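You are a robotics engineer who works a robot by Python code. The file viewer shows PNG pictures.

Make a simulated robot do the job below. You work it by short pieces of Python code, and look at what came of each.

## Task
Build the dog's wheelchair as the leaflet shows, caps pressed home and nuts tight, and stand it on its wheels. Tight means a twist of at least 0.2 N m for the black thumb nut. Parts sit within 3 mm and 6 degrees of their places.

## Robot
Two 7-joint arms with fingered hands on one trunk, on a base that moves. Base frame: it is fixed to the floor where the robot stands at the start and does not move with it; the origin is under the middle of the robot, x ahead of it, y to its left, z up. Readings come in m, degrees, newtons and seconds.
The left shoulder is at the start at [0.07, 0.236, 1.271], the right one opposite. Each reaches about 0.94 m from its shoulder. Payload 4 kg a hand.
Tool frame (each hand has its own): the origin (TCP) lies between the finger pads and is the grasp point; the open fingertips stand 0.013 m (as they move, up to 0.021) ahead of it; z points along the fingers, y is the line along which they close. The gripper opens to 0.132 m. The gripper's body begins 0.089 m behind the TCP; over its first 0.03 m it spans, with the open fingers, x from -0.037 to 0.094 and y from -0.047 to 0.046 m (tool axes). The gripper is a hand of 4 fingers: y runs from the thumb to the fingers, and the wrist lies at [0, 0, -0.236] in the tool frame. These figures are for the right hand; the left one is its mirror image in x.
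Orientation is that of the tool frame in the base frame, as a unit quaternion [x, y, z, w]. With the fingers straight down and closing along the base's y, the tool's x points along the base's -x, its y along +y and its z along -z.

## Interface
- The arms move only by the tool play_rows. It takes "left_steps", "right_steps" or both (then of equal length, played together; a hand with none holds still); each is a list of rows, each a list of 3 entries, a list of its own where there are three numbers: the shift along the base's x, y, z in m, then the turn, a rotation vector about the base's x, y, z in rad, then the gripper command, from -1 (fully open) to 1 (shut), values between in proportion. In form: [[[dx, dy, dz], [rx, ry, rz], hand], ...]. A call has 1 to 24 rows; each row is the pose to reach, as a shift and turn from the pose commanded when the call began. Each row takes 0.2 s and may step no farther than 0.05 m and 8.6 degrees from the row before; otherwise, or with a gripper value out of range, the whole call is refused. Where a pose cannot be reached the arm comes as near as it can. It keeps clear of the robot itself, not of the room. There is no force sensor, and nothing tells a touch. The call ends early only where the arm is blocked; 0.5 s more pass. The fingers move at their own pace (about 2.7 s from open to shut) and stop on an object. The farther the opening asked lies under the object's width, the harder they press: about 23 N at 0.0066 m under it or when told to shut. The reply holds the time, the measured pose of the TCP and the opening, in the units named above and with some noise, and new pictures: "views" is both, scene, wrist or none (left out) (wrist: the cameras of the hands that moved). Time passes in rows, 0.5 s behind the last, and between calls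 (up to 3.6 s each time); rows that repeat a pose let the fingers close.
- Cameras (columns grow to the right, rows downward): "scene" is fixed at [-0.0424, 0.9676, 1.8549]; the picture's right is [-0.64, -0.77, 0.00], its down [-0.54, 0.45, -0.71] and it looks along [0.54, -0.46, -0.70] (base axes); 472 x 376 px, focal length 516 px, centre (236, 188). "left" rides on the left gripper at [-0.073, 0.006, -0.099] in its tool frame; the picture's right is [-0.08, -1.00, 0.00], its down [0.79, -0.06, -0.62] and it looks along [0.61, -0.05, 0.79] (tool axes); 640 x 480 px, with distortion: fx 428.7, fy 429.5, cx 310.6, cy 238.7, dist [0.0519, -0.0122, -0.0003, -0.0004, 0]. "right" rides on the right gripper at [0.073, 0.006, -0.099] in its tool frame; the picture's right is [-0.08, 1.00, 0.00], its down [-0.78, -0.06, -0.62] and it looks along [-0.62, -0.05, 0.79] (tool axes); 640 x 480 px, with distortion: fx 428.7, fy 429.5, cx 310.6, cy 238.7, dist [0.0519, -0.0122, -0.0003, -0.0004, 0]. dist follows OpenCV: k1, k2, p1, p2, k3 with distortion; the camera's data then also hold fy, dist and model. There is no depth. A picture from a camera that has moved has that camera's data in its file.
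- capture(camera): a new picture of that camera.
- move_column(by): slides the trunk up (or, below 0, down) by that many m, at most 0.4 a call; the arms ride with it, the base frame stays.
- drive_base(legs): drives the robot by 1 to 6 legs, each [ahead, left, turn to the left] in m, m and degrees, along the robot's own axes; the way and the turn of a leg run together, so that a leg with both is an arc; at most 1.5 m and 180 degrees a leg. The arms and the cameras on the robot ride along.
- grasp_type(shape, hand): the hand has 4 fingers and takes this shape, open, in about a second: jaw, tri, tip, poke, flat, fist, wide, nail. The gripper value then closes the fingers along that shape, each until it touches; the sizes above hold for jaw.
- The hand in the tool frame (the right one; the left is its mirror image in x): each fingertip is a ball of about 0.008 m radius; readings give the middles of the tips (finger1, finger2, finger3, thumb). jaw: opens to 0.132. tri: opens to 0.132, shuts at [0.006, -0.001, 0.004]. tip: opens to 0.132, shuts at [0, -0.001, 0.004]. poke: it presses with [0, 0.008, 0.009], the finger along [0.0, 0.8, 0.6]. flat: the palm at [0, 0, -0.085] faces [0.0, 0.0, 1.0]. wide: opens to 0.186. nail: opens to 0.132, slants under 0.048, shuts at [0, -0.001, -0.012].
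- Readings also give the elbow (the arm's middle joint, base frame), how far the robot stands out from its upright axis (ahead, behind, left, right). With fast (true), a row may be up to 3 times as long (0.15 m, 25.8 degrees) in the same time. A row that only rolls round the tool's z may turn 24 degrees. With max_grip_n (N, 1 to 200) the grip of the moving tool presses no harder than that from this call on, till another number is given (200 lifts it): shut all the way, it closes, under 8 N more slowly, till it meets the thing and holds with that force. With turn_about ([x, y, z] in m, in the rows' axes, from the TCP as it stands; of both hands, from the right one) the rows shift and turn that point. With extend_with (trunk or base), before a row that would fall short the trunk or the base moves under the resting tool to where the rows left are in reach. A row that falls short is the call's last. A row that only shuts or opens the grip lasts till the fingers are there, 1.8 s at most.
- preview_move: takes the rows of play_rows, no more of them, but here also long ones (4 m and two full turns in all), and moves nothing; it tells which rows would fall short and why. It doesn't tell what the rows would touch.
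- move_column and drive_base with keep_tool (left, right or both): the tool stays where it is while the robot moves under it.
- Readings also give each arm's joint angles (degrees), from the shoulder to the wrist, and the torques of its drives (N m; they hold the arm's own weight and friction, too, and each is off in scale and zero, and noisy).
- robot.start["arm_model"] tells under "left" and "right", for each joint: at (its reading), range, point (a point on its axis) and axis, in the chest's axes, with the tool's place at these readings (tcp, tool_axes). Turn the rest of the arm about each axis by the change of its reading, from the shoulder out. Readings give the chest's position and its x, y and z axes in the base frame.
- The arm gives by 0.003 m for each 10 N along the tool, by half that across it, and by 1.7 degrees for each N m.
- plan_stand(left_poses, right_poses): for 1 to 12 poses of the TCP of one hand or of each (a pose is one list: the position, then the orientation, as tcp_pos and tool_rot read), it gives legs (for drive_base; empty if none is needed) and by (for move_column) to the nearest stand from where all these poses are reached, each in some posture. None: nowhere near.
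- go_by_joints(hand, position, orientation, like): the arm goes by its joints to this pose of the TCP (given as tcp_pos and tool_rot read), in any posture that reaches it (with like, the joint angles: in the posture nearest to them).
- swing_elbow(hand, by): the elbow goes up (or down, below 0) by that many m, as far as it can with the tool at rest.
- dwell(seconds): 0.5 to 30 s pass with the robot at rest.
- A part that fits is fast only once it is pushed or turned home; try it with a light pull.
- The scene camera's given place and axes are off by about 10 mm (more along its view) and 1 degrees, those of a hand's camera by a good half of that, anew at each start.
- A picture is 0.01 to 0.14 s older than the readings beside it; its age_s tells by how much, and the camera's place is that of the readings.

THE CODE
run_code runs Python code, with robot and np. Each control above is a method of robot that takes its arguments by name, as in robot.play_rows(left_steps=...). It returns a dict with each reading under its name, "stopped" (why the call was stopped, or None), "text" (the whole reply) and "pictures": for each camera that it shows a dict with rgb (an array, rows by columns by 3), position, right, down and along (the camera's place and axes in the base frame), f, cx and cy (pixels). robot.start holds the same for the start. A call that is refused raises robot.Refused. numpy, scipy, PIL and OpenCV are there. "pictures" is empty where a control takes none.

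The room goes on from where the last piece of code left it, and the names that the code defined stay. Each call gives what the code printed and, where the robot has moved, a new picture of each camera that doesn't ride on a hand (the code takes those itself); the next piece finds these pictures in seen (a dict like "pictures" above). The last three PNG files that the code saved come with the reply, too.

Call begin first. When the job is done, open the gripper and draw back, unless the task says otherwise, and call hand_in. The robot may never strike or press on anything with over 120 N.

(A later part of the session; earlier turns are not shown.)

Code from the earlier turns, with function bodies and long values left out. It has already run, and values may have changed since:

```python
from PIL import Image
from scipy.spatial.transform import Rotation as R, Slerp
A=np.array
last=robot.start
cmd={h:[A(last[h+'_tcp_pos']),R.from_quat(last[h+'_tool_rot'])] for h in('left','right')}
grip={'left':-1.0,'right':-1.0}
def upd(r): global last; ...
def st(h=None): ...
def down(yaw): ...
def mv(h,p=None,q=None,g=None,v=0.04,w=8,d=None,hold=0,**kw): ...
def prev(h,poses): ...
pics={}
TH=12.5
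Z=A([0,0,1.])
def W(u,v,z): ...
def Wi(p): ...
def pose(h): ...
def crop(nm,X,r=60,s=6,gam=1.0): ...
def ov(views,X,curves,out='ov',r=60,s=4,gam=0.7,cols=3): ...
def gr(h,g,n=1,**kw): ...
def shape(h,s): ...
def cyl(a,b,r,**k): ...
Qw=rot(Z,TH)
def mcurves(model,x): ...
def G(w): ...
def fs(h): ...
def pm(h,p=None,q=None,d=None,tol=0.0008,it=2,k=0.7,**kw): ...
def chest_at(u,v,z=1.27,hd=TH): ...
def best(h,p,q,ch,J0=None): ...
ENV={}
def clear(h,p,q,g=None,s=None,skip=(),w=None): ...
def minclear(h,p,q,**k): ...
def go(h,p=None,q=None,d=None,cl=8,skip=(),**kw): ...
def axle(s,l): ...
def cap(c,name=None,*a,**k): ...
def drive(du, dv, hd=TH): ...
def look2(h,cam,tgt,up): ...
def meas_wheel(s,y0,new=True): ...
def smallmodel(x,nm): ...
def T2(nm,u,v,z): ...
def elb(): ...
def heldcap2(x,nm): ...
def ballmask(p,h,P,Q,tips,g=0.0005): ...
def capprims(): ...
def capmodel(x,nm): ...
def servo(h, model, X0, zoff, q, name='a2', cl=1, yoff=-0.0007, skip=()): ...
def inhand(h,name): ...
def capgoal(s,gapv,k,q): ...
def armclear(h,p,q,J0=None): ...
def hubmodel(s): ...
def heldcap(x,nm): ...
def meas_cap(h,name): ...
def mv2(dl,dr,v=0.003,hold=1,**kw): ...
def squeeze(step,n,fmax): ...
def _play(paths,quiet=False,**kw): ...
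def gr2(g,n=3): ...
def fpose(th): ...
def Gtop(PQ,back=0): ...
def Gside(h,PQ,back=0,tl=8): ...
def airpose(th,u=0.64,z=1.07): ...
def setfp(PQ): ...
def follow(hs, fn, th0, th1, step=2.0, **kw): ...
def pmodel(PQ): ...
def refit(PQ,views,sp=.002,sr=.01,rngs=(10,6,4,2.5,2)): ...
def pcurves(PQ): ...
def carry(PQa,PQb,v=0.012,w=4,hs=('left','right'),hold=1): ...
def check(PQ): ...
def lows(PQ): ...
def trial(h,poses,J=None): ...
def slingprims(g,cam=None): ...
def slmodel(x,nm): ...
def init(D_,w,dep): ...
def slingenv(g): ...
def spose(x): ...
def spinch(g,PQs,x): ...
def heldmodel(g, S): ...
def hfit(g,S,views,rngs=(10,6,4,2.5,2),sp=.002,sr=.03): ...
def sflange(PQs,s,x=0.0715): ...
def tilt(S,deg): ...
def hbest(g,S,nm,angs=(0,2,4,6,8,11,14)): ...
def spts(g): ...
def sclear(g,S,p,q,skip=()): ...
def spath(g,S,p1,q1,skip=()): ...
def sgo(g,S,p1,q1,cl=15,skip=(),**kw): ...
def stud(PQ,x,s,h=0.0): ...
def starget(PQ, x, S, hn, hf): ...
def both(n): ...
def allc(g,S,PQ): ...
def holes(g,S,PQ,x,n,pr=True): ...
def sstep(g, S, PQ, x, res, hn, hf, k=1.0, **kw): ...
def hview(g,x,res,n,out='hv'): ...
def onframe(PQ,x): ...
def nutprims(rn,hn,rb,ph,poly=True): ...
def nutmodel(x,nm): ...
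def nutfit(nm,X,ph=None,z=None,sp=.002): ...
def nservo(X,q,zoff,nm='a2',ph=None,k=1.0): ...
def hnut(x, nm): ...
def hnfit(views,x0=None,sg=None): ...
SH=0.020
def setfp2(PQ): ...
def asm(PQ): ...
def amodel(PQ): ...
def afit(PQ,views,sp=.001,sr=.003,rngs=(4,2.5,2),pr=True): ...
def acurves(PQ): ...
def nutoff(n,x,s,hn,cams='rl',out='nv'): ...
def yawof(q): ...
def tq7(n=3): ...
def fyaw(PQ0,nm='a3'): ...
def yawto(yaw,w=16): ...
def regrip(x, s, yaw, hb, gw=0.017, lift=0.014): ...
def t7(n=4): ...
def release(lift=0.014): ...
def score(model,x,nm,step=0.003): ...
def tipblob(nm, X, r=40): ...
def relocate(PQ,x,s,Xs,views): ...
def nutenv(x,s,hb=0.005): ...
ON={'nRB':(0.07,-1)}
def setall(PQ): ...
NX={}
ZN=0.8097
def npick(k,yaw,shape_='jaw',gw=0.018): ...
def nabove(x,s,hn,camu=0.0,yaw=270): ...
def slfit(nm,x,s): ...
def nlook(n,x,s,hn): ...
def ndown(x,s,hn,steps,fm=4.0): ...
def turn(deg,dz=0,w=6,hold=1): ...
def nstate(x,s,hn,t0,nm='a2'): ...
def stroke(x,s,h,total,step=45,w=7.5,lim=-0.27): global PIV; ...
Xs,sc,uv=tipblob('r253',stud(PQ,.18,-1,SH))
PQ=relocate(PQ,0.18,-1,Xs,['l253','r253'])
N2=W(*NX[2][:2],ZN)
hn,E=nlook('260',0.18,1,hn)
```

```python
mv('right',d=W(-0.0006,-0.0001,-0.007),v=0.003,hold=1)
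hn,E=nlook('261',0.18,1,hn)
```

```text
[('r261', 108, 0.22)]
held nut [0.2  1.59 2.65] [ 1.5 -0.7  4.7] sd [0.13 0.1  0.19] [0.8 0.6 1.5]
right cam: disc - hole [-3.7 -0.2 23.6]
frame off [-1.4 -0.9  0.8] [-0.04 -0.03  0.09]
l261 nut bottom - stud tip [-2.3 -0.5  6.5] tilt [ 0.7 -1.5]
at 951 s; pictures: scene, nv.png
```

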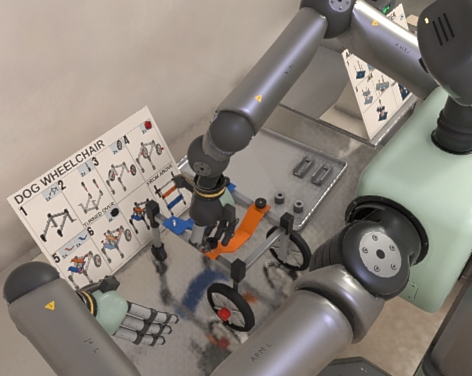

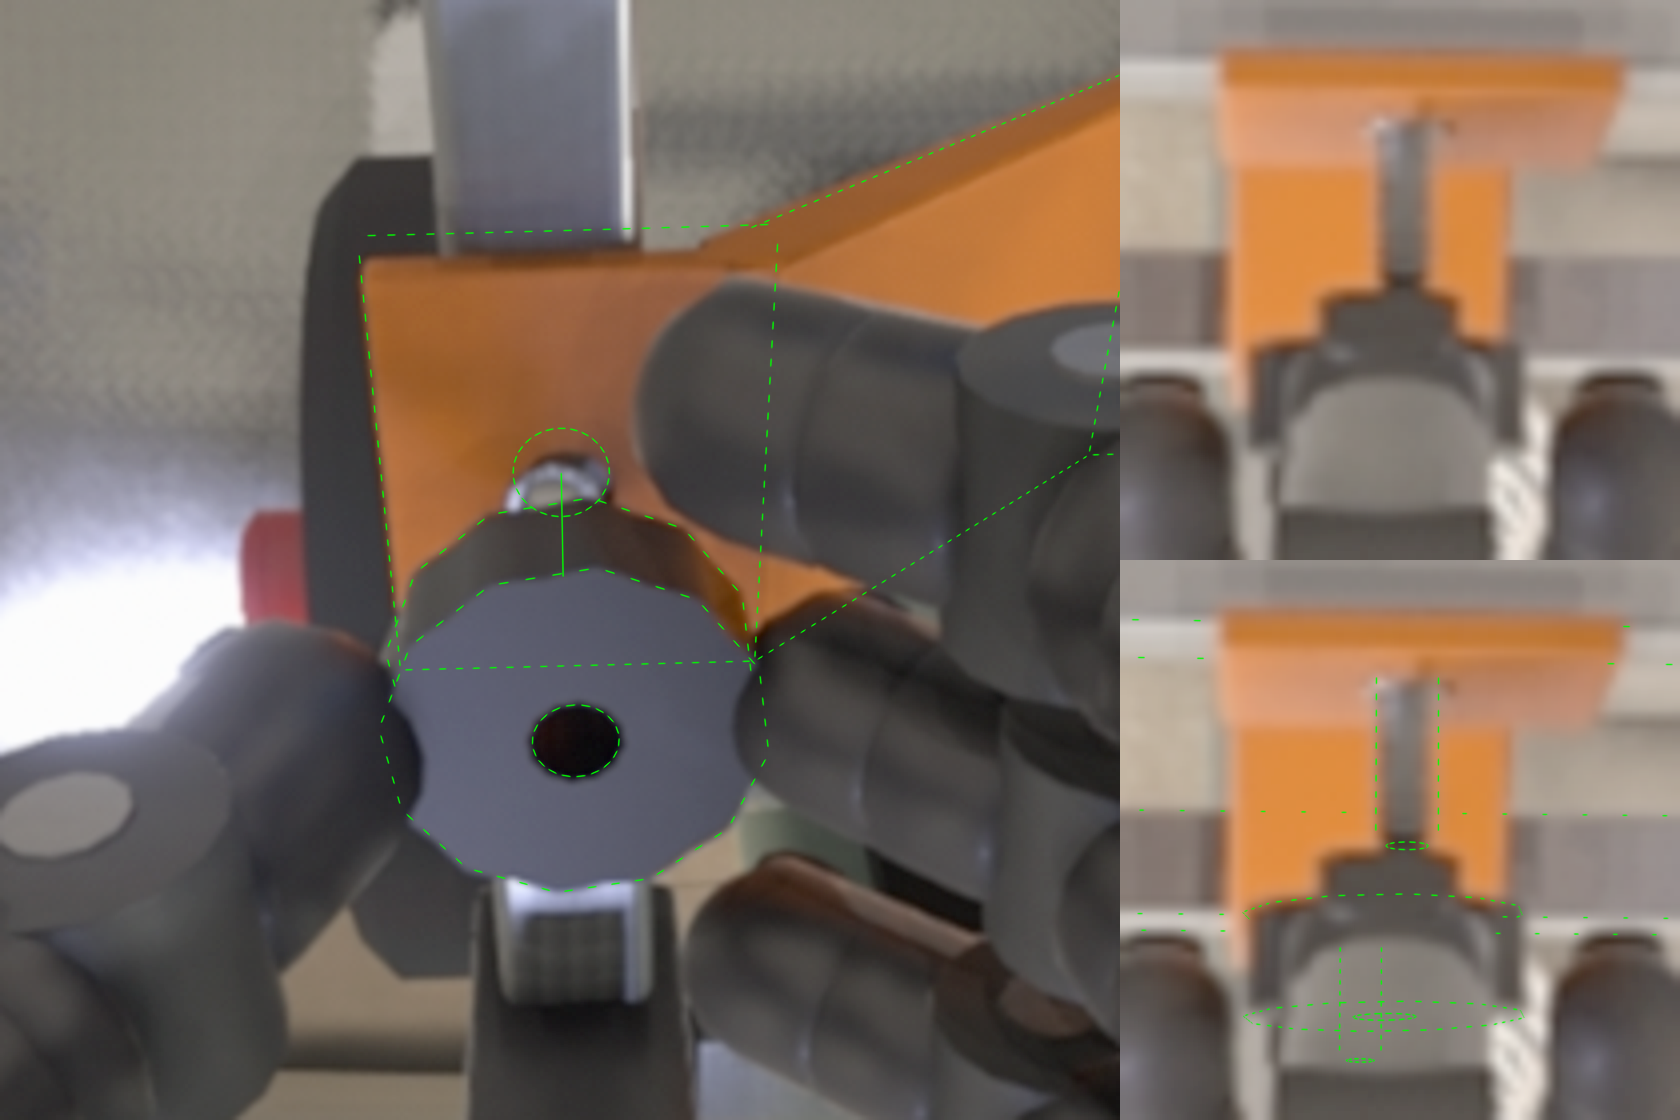

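```python
mv('right',d=W(0.0012,0.0006,-0.0007),v=0.003,hold=1)
hn,E=nlook('262',0.18,1,hn)
```

```text
[('r262', 110, 0.23)]
held nut [0.22 1.12 2.64] [ 1.7 -0.7  4.9] sd [0.13 0.1  0.19] [0.8 0.6 1.5]
right cam: disc - hole [-1.3  0.9 22. ]
frame off [-1.4 -0.9  0.8] [-0.03 -0.03  0.09]
l262 nut bottom - stud tip [-1.1  0.7  5.3] tilt [ 0.7 -1.6]
at 951 s; pictures: scene, nv.png
```

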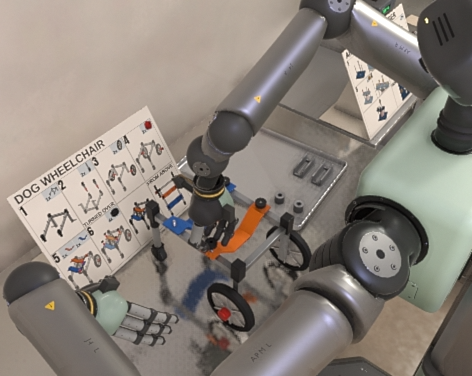

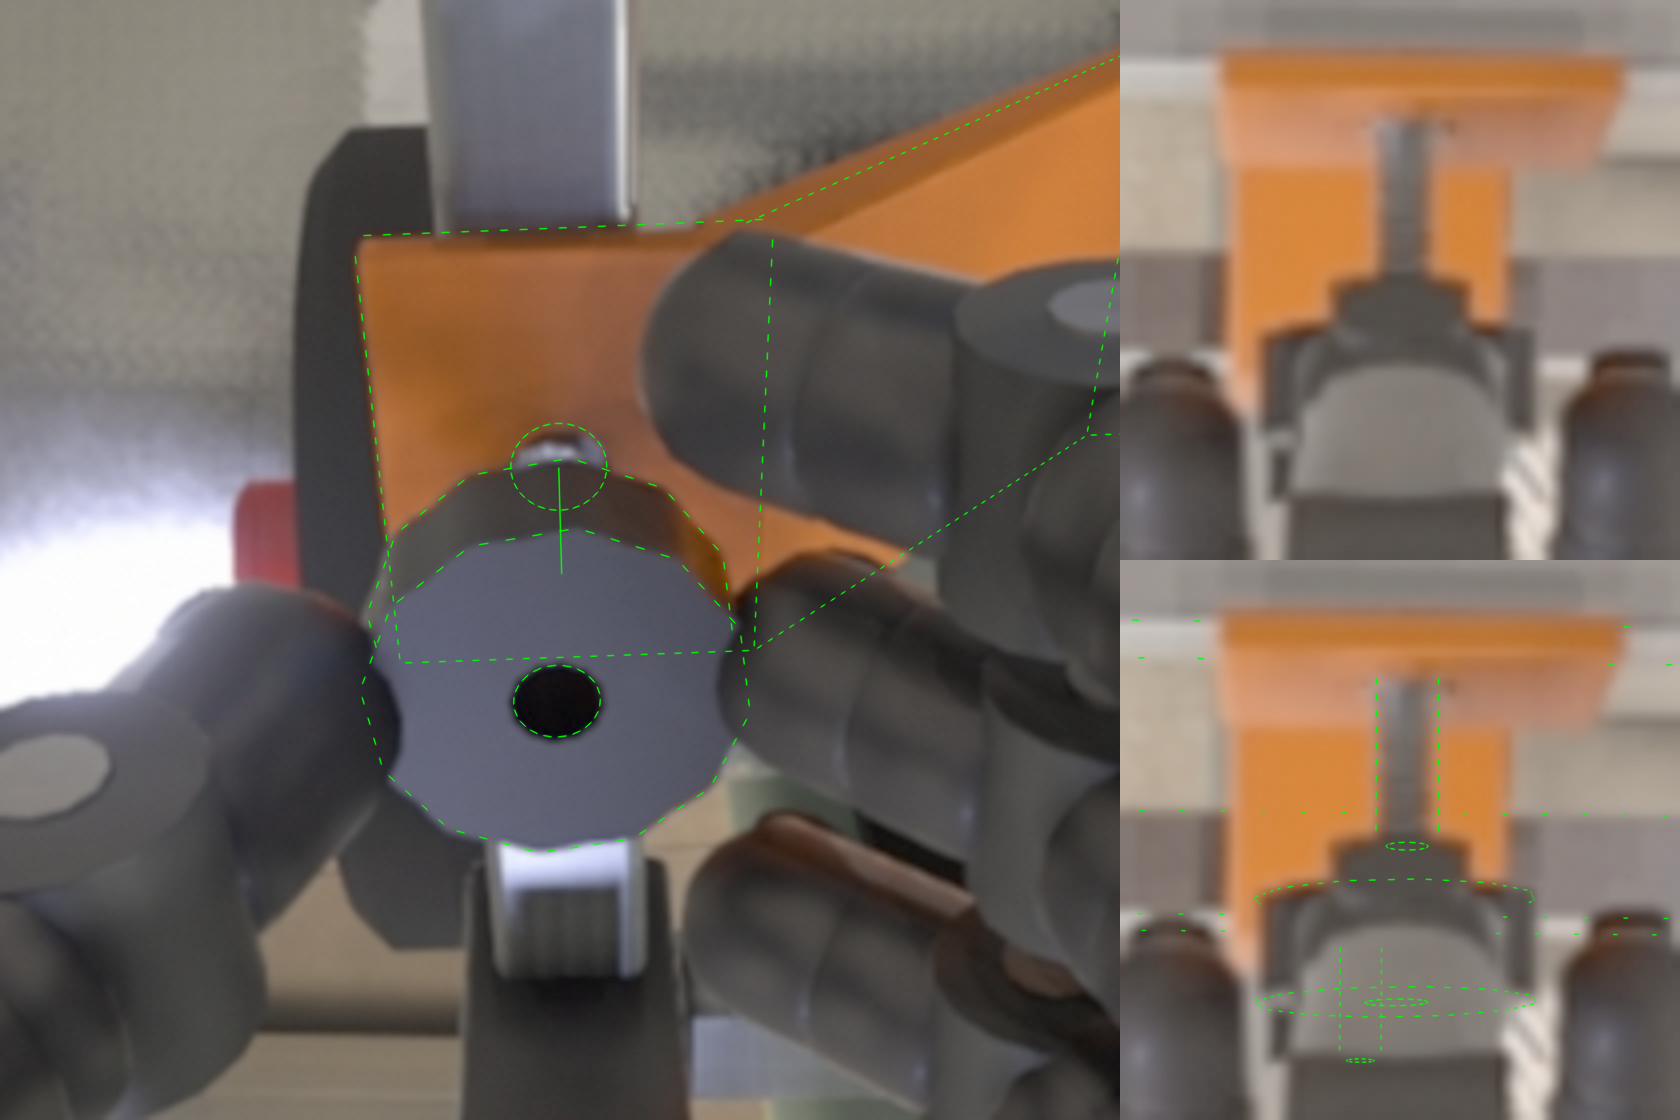

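```python
mv('right',d=W(0.0003,0,-0.0005),v=0.003,hold=1)
h,t0=ndown(0.18,1,hn,[.001,.0015,.0015,.002,.002,.002,.002,.001,.001,.001,.001,.001])
h,E=nlook('263',0.18,1,h)
h=nstate(0.18,1,h,t0)
```

```text
0 over flange 20.3 lag [-2.  -2.  -0.9] F [0. 0. 0.] nut [0.3 1.1 2.6] [ 1.8 -0.7  4.9]
1 over flange 19.2 lag [-2.5 -1.6 -0.6] F [ 0.  -0.6  0.7] nut [0.3 1.1 2.6] [ 1.8 -0.6  5.1]
2 over flange 17.8 lag [-1.5 -1.1 -0.4] F [ 0.4 -0.3  0.8] nut [0.3 1.1 2.5] [ 1.8 -0.5  5.2]
3 over flange 15.6 lag [-1.  -1.7 -0.6] F [-0.1  0.6 -0.1] nut [0.3 1.1 2.5] [ 1.9 -0.5  5. ]
4 over flange 15.6 lag [-1.8 -1.7  1.3] F [ 0.4 -0.2  0.1] nut [0.4 1.1 2.5] [ 1.9 -0.4  4.8]
5 over flange 12.4 lag [-2.6 -2.1  0.1] F [ 0.7 -0.   0.2] nut [0.4 1.1 2.5] [ 1.9 -0.4  4.8]
6 over flange 10.2 lag [-1.6 -1.7 -0.1] F [-0.3 -0.2  1.3] nut [0.4 1.1 2.5] [ 2.  -0.3  4.8]
7 over flange 9.0 lag [-1.2 -1.3 -0.3] F [-1.  -0.8  1.3] nut [0.5 0.8 2.4] [ 1.4 -0.2  4.8]
8 over flange 8.6 lag [-0.9 -1.3  0.3] F [ 1.  -1.1  0.3] nut [-0.   0.6  2.4] [ 1.5 -0.5  4.7]
9 over flange 7.2 lag [-1.4 -1.2 -0.1] F [-0.5 -0.5 -1.5] nut [-0.   0.5  2.3] [ 1.5 -0.6  5.1]
10 over flange 6.7 lag [-1.5 -0.9  0.4] F [-0.6  0.  -2.6] nut [-0.3  0.5  2.4] [ 1.8 -1.1  4.7]
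11 over flange 6.7 lag [-1.1 -0.7  1.4] F [-0.4 -0.8 -2.9] nut [-1.   1.1  2.4] [ 2.  -1.8  4.6]
[('r263', 89, 0.47)]
held nut [-0.99  1.13  2.41] [ 2.1 -1.9  4.6] sd [0.16 0.12 0.19] [0.9 0.7 1.9]
right cam: disc - hole [-2.3  1.9  6.5]
frame off [-1.5 -0.8  0.9] [-0.05 -0.03  0.06]
l263 nut bottom - stud tip [-0.7  0.9 -9.6] tilt [ 1.9 -2.1]
yaw 270 J7 -68 over 6.9 xy [-1.3  0.5] lagz 1.4 Fz -2.9 t7 -0.12 nut [-1.   1.1  2.4] 4.5 w 0.0189 proud -0.8
at 960 s; pictures: scene, nv.png
```

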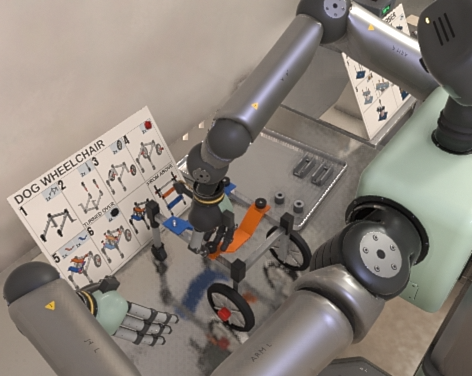

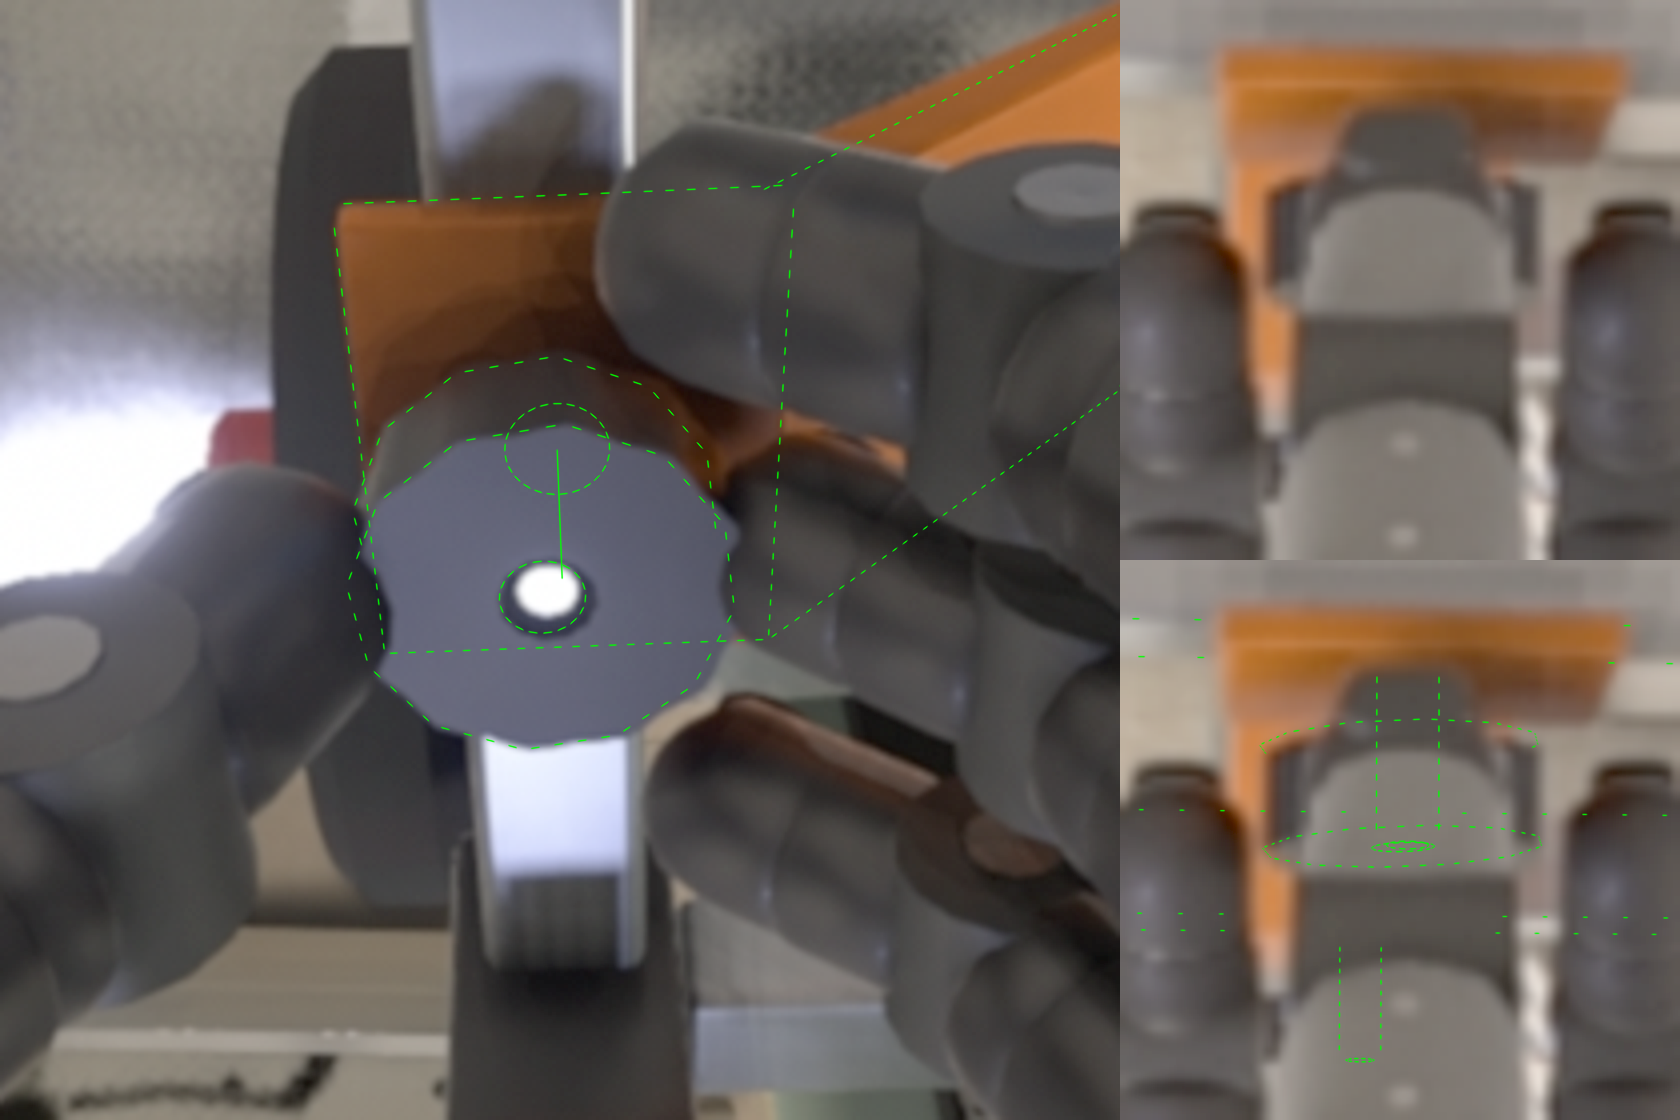

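```python
h=A([0.0,0.0011,0.0011,0,0,h[5]])
print(prev('right',[(cmd['right'][0],down(y+TH)) for y in(200,130,50)])['text'][:80])
h=stroke(0.18,1,h,225)
release();ON['nLO']=(0.18,1);yawto(180);both('264')
Xs,sc,uv=tipblob('r264',stud(PQ,.18,1,SH));print(sc,Wi(Xs-stud(PQ,.18,1,SH))*1000)
PQ=relocate(PQ,0.18,1,Xs,['l264','r264']);setall(PQ)
def nshow(n,x,s):
    ims=[]
    for nm,r_ in(('r'+n,70),('l'+n,28)):
        a,o=crop(nm,stud(PQ,x,s,0.012),r_,280//r_,0.6);ims.append(a)
    Image.fromarray(np.hstack(ims)).save('nv.png')
nshow('264',0.18,1)
```

```text
right hand would fall short: row 3 (row 3: the arm would meet the robot's body; short by 0.0 m and 34.0 degrees; another posture of the arm reaches the last pose; with extend_with the robot looks for a place from which the rows are in reach)
right fingertips at the last pose, as now bent (base frame): [[0.489, 0.597, 0.994], [0.512, 0.592, 0.992], [0.53, 0.577, 0.994], [0.494, 0.557, 0.995]]
right hand would fall short: row 3 (row 3: the arm would meet the robot's body; 
yaw 225 J7 -28 over 8.1 xy [-0.9  1.4] lagz 1.3 Fz 1.0 t7 -0.04 nut [-0.6  1.1  1.1] 6.8 w 0.0182 proud -0.9
yaw 180 J7 14 over 6.7 xy [0.2 0.6] lagz 0.1 Fz 0.2 t7 -0.06 nut [-0.5  1.1  1. ] 7.5 w 0.018 proud -0.9
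yaw 135 J7 59 over 7.6 xy [-0.4 -0.3] lagz 1.0 Fz 4.2 t7 -0.13 nut [-1.   1.2  1. ] 8.3 w 0.0185 proud -0.5
yaw 90 J7 104 over 7.3 xy [-2.2 -0.3] lagz 0.9 Fz 4.3 t7 -0.07 nut [-0.5  0.3  0.9] 8.6 w 0.0195 proud -0.4
yaw 45 J7 149 over 6.7 xy [-2.2 -1.3] lagz 0.3 Fz 4.1 t7 -0.12 nut [-0.7  0.6  0.9] 9.5 w 0.0185 proud -0.3
56.40399395080603 [-2.5754  0.0872  0.    ]
frame at [[0.7138, 0.2743], [0.7228, 0.444], [0.6039, 0.2801], [0.613, 0.4499]] z [np.float64(0.9791), np.float64(0.979), np.float64(0.9789), np.float64(0.9788)]
at 975 s; pictures: scene, nv.png
```

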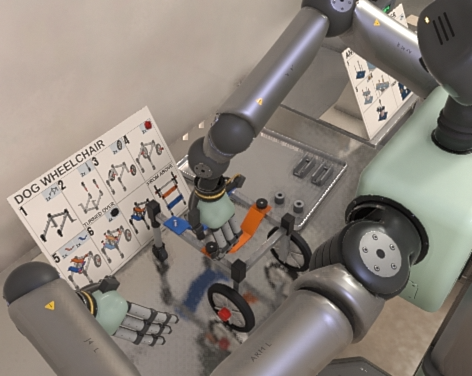

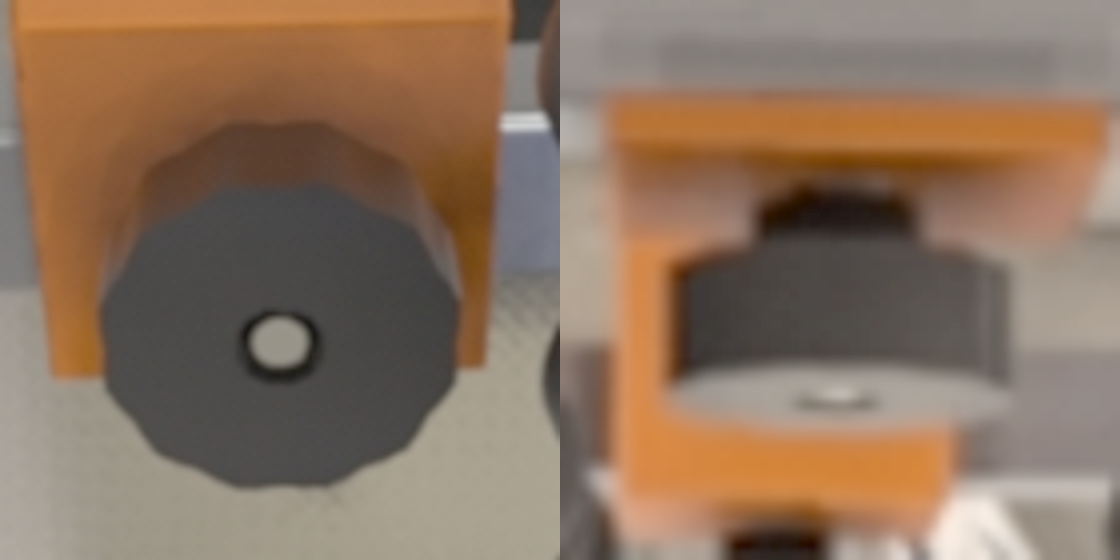

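```python
go('right',d=Z*0.06,cl=3)
go('right',W(0.68,0.15,1.06),down(150+TH),cl=25)
go('right',W(0.82,-0.02,0.97),down(80+TH),cl=25)
N3=W(*NX[3][:2],ZN)
def qtilt(yaw,t): q=down(yaw+TH);return R.from_rotvec(-np.radians(t)*q.apply([0,1,0]))*q
print(Wi(qtilt(78.6,10).apply(Z)))
for t in(0,4,8,12,16):
    q=qtilt(78.6,t);r=robot.preview_move(right_steps=[[list(map(float,p-cmd['right'][0])),list(map(float,(q*cmd['right'][1].inv()).as_rotvec())),grip['right']] for p in(N3+Z*0.06,N3+Z*0.013)])
    print(t,r['text'].split('\n')[0][:260]);print('   ',[best('right',N3+Z*0.013,q,chest_at(0.2126,0.276,zc))[0] for zc in(1.275,1.2,1.15)],best('right',N3+Z*0.013,q,chest_at(0.2126,0.276,1.2))[1])
```

```text
[ 0.1702 -0.0343 -0.9848]
0 right hand would fall short: row 1, 2 (row 1: joint 3 at its end (1 is at the shoulder); short by 0.032 m and 0.0 degrees; the last pose is in reach with the trunk moved by -0.05 m; with extend_with the robot looks for a place from which the rows are in reach)
    ['e 0.192 m   1', 'e 0.156 m   1', 'e 0.149 m   1'] [  90.    5. -146.   19.  -38.   65.   61.]
4 right hand would fall short: row 1, 2 (row 1: joint 3 at its end (1 is at the shoulder); short by 0.008 m and 0.0 degrees; another posture of the arm reaches the last pose; with extend_with the robot looks for a place from which the rows are in reach)
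    ['e 0.117 m   1', 'e 0.062 m   1', 'e 0.049 m   1'] [  89.    5. -146.   20.  -49.   54.   50.]
8 every row is in reach
    ['e 0.024 m   1', 'e 0.000 m   9', 'e 0.000 m  12'] [  91.   10. -138.   26.  -57.   37.   43.]
12 every row is in reach
    ['e 0.000 m  20', 'e 0.000 m  14', 'e 0.000 m   9'] [ 85.  16. -98.  26. -70.   2.  23.]
16 every row is in reach
    ['e 0.000 m  21', 'e 0.000 m  13', 'e 0.000 m  10'] [ 81.  24. -83.  39. -71. -15.  23.]
at 980 s; pictures: scene
```

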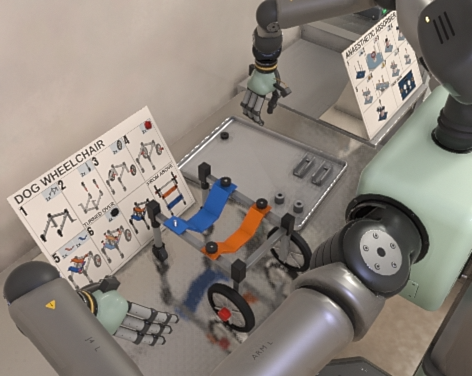

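```python
print(minclear('left',cmd['left'][0]-Z*0.06,cmd['left'][1]))
r=upd(robot.move_column(by=-0.06));print(r['stopped']);fs('left');fs('right')
shape('right','tip');gr('right',G(0.038))
q3=qtilt(78.6,10);print({n:round(v*1000,1) for n,v in clear('right',N3+Z*0.0135,q3).items() if v<0.05})
go('right',N3+Z*0.045,q3,cl=8,hold=1);st('right')
X=N3;ph=NX[3][3]
for it,(zo,kk) in enumerate(((0.015,1.0),(0.004,0.8),(0.0,0.6),(0.0,0.5))):
    cap('right','a2',sv=False,n=2);xf_=nutfit('a2',X,ph,z=ZN,sp=.003);X=W(*xf_[:2],ZN);P,Q=pics['a2']['pose']
    d=X+Z*(0.0083+zo)-q3.apply([0.0,0,0.0048])-P;print('nut',xf_[:2],'error',(Wi(d)*1000).round(1))
    if it==3 and np.linalg.norm(d)<0.0009:break
    d[:2]*=kk;mv('right',cmd['right'][0]+d,q3*Q.inv()*cmd['right'][1],v=0.004,hold=1)
cap('right','a2',sv=False);xf_=nutfit('a2',X,ph,z=ZN);P,Q=pics['a2']['pose'];print((Q.inv().apply(W(*xf_[:3])+Z*0.0083-P)*1000).round(1));st('right')
ov(['a2'],X+Z*0.008,mcurves(nutmodel,xf_),'nv',r=130,s=3,gam=0.5)
```

```text
('table', np.float64(140.4))
None
{'table': np.float64(8.8), 'wall': np.float64(47.0), 'tray': np.float64(2.8), 'nut3': np.float64(5.3)}
right t 987.6 p [0.9474 0.1787 0.8518] dp [ 0.699  -1.0448 -2.9   ] dr [-0.31  0.01 -0.21] w 0.0377 J [95.9, 17.9, -127.6, 41.0, -60.7, 23.5, 42.3]
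nut [ 0.962  -0.0294] error [ -1.8   0.9 -14.2]
nut [ 0.9627 -0.0302] error [  1.6  -2.3 -12.7]
nut [ 0.9624 -0.0299] error [ 1.1 -0.9 -5.4]
nut [ 0.9629 -0.03  ] error [-0.4 -0.1  0.3]
[ 0.3 -0.2  4.4]
right t 991.1 p [0.9465 0.1796 0.8225] dp [-0.5871  1.2848  0.1424] dr [0.01 0.29 0.09] w 0.0377 J [92.4, 17.1, -127.6, 38.1, -58.2, 23.5, 41.8]
at 991 s; pictures: scene, nv.png
```

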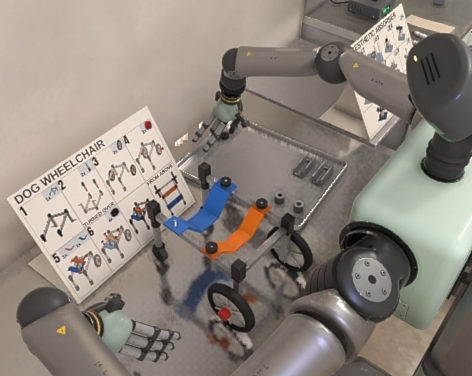

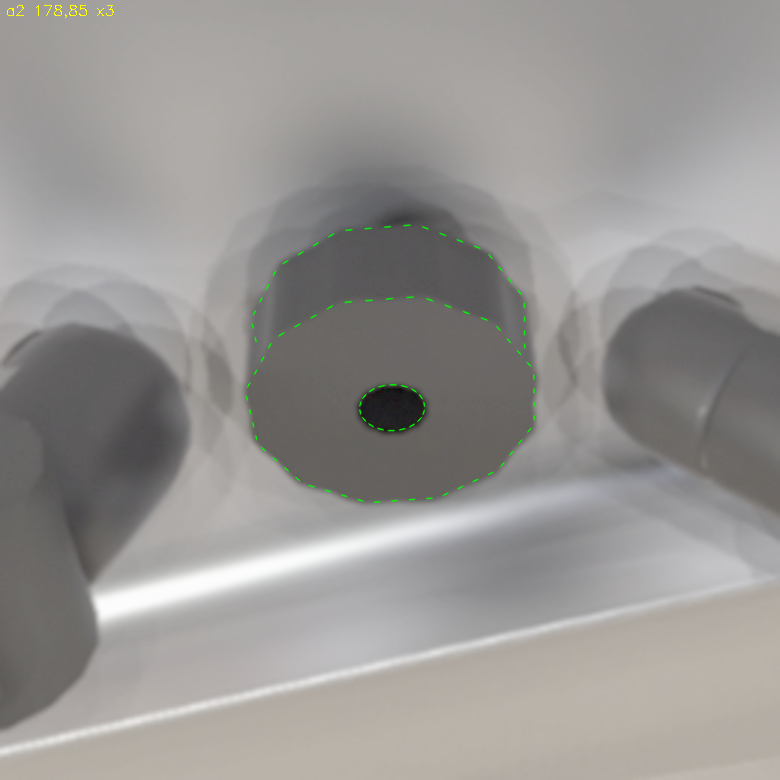

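```python
mv('right',d=Z*0.02,v=0.01)
q3=qtilt(108.6,11)
print(prev('right',[(N3+Z*0.033,q3),(N3+Z*0.013,q3)])['text'][:40])
go('right',N3+Z*0.033,q3,cl=8,hold=1)
for it,(zo,kk) in enumerate(((0.012,1.0),(0.004,0.8),(0.0,0.6),(0.0,0.5))):
    cap('right','a2',sv=False,n=2);xf_=nutfit('a2',X,ph,z=ZN,sp=.003);X=W(*xf_[:2],ZN);P,Q=pics['a2']['pose']
    d=X+Z*(0.0085+zo)-q3.apply([0.0,0,0.0048])-P;print('nut',xf_[:2],'error',(Wi(d)*1000).round(1))
    if it==3 and np.linalg.norm(d)<0.0009:break
    d[:2]*=kk;mv('right',cmd['right'][0]+d,q3*Q.inv()*cmd['right'][1],v=0.004,hold=1)
gr('right',G(0.030));print(gr('right',G(0.0205),n=2),(A(last['right_fingertips'])*1000).round(1).tolist())
pk=pose('right')[0]
mv('right',d=Z*0.016,v=0.004,hold=1);del ENV['nut3']
cap('right','a2',sv=False);h=hnfit(['a2'],A([0,0,0.003,0,0.19,0]),[.0015,.0015,.0007,.03,.06,.1]);h_=hnfit(['a2'],A([0,0,0.003,0,-0.19,0]),[.0015,.0015,.0007,.03,.06,.1])
ov(['a2'],pics['a2']['pose'][0]-Z*0.005,mcurves(hnut,h),'nv',r=130,s=3,gam=0.5)
```

```text
every row is in reach
right fingertips at the last pose, as now bent (base frame): [[0.876, 0.251, 0.823], [0.933, 0.204, 0.817], [0.911, 0.278, 0.838], [0.961, 0.156, 0.818]]
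every row is in reach
right fingertips a
nut [ 0.963  -0.0297] error [-1.  -1.4 -6.7]
nut [ 0.963  -0.0297] error [ 0.1  0.7 -7.6]
nut [ 0.962  -0.0296] error [-0.9 -0.2 -3.3]
nut [ 0.9629 -0.0301] error [ 0.2 -1.3 -0.7]
0.0228 [[23.2, 78.5, 3.5], [-0.7, 18.6, 5.4], [-22.9, 86.0, 0.0], [0.2, -20.3, 3.2]]
[('a2', 119, 0.3)]
held nut [0.87 0.58 3.74] [-0.6 11.   1.9] sd [0.28 0.13 0.45] [0.9 0.7 1.9]
[('a2', 70, 0.53)]
held nut [2.1  0.33 3.13] [ 0.5 -8.1  0.2] sd [0.39 0.18 0.55] [1.2 2.2 2.5]
at 1001 s; pictures: scene, nv.png
```

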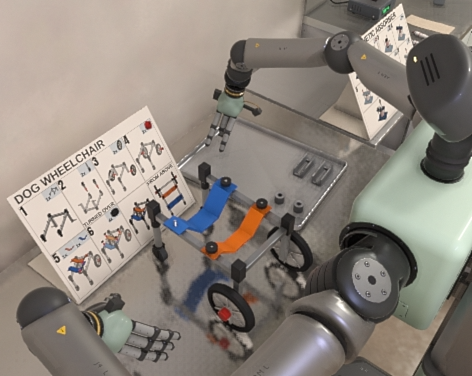

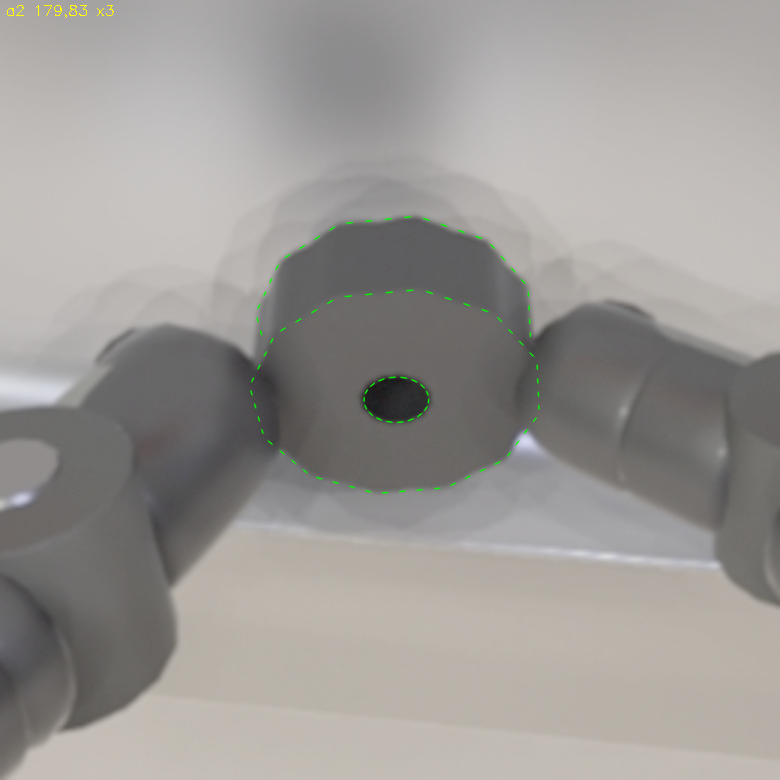

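```python
t=W(0.83,-0.01,0);tp=A([t[0],t[1],pk[2]])
go('right',tp+Z*0.016,cl=5,v=0.02)
pm('right',tp+Z*0.004,cl=0,it=1)
pm('right',tp+Z*0.0002,cl=-1,v=0.002,it=0)
gr('right',G(0.040));mv('right',d=Z*0.02,v=0.005);mv('right',d=Z*0.04,v=0.02)
shape('right','jaw');gr('right',G(0.038))
N3=A([t[0],t[1],ZN]);go('right',N3+Z*0.05,down(90+TH),cl=8,hold=1)
cap('right','a2',sv=False);xf_=nutfit('a2',N3,None,z=ZN,sp=.003);print(xf_)
NX[3]=xf_;ENV['nut3']=([cyl([0,0,0],[0,0,0.0105],0.0138)],W(*xf_[:3]),Qw)
ov(['a2'],N3+Z*0.008,mcurves(nutmodel,xf_),'nv0',r=130,s=3,gam=0.5)
hn=npick(3,90)
```

```text
right at [ 0.8284 -0.0097  0.8277] err [-1.6  0.3 -0.6] [-0.04 -0.16  0.04] J [100.6, 44.1, -120.3, 90.1, -56.9, 2.4, 27.7]
right at [ 0.8293 -0.0103  0.8241] err [-0.7 -0.3 -0.4] [-0.16 -0.13  0.01] J [100.1, 43.9, -120.3, 89.6, -56.5, 2.2, 27.4]
[ 0.8298 -0.0107  0.8097  0.1605  0.0136  0.0099  0.003 ]
yaw 99.19817310467892 {'table': np.float64(8.2), 'tray': np.float64(2.2), 'nut3': np.float64(5.2)}
nut [ 0.8297 -0.0104] error [  0.8  -1.3 -17.2]
nut [ 0.8285 -0.0109] error [-1.4  0.7 -9.3]
nut [ 0.8281 -0.0105] error [-0.7  1.3 -4.1]
nut [ 0.829 -0.01 ] error [ 0.3 -0.4 -0.4]
0.0186 [[23.2, 14.1, 5.0], [-0.1, 20.5, 5.7], [-22.3, 14.9, 3.4], [0.3, -19.3, 2.0]]
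[('a2', 98, 0.24)]
held nut [-0.12  0.6   3.11] [ 0.4 -0.4  8.6] sd [0.26 0.11 0.42] [1.  1.  1.8]
at 1025 s; pictures: scene, nv0.png, nv.png
```

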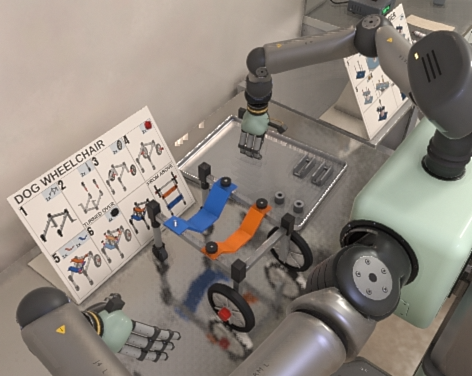

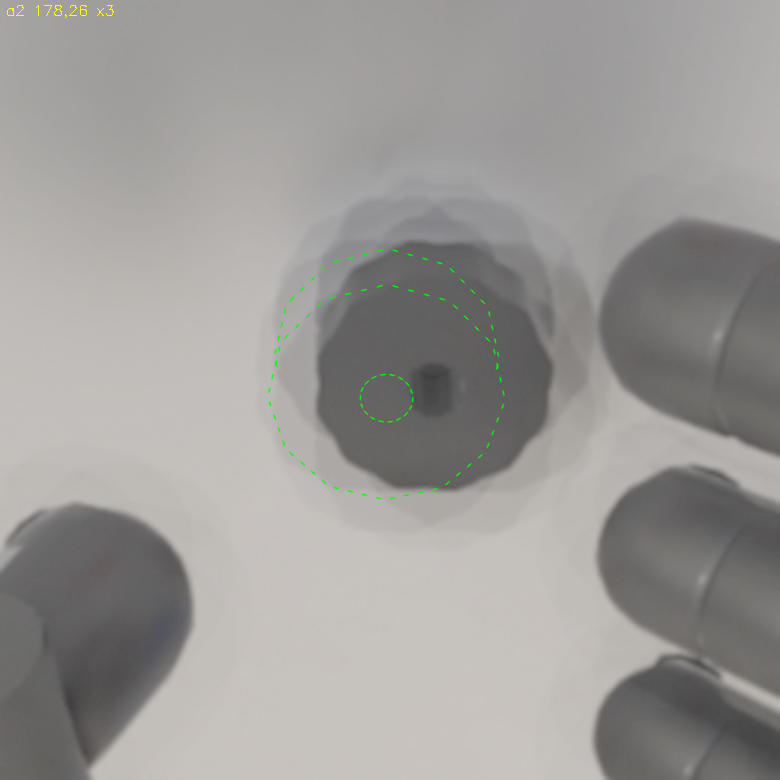

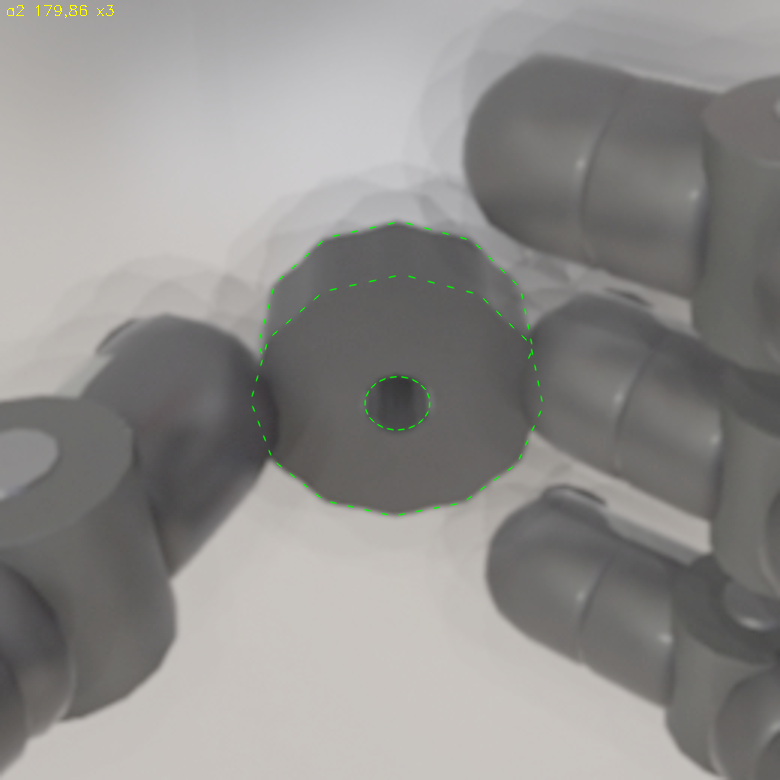

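```python
go('right',W(0.74,0.0,1.0),cl=5)
r=upd(robot.move_column(by=0.06));print(r['stopped']);fs('left');fs('right')
go('left',W(0.68,0.60,1.06),cl=20)
drive(0.213,0.372)
nabove(0.07,1,hn)
st();hn,E=nlook('270',0.07,1,hn)
```

```text
None
stopped None base [0.2137 0.3704] 12.5
right at [0.7241 0.4443 1.0249] err [ 1.2 -0.4 -0. ] [-0.4  -0.2   0.34] J [125.1, -6.8, -124.7, 88.9, -51.5, 35.3, -83.2]
left t 1039.9 p [0.5641 0.7908 1.0311] dp [-0.3402 -3.4663 -1.9754] dr [-0.06 -0.03  0.07] w 0.1322 J [106.7, 70.1, -109.3, 100.3, -60.3, 39.8, -55.0]
right t 1039.9 p [0.6108 0.59   1.0252] dp [ 1.2628 -0.5682  0.2211] dr [-0.44 -0.16  0.47] w 0.0173 J [125.1, -6.8, -124.7, 88.9, -51.5, 35.3, -83.2]
[('r270', 106, 0.25)]
held nut [-0.    1.35  3.14] [ 0.9 -0.1  9. ] sd [0.13 0.11 0.19] [0.9 0.7 1.6]
right cam: disc - hole [ 0.7 -0.9 29.8]
frame off [ 0.4 -0.6 -1.4] [-0.07 -0.18  0.17]
l270 nut bottom - stud tip [-0.7 -0.7 13.8] tilt [-0.  -0.5]
at 1040 s; pictures: scene, nv.png
```

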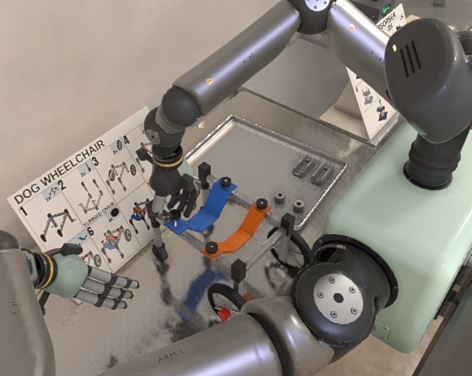

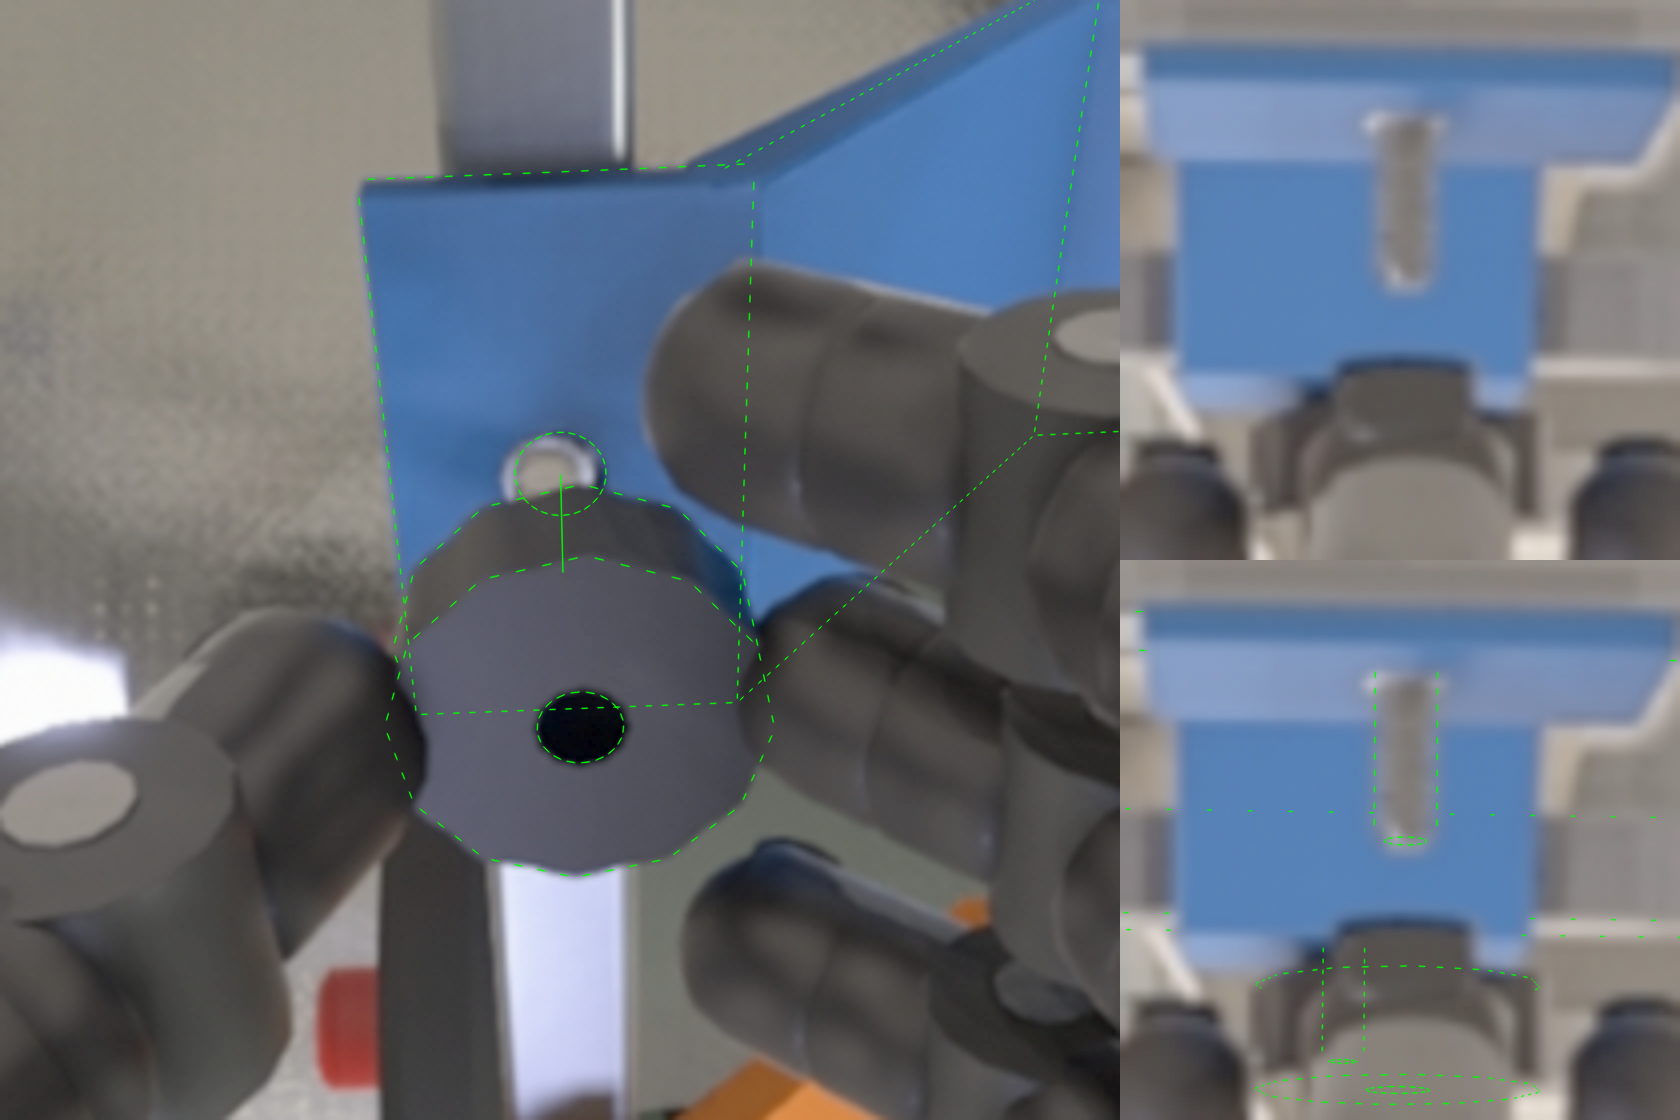

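```python
mv('right',d=W(0.0,0.0017,-0.007),v=0.003,hold=1)
hn,E=nlook('271',0.07,1,hn)
```

```text
[('r271', 109, 0.23)]
held nut [-0.08  1.34  3.13] [ 1.3 -0.4  9.2] sd [0.13 0.1  0.19] [0.8 0.6 1.5]
right cam: disc - hole [ 1.2  0.7 24.2]
frame off [ 0.5 -0.6 -1.4] [-0.06 -0.2   0.19]
l271 nut bottom - stud tip [0.3 0.4 8.7] tilt [ 0.3 -0.9]
at 1041 s; pictures: scene, nv.png
```

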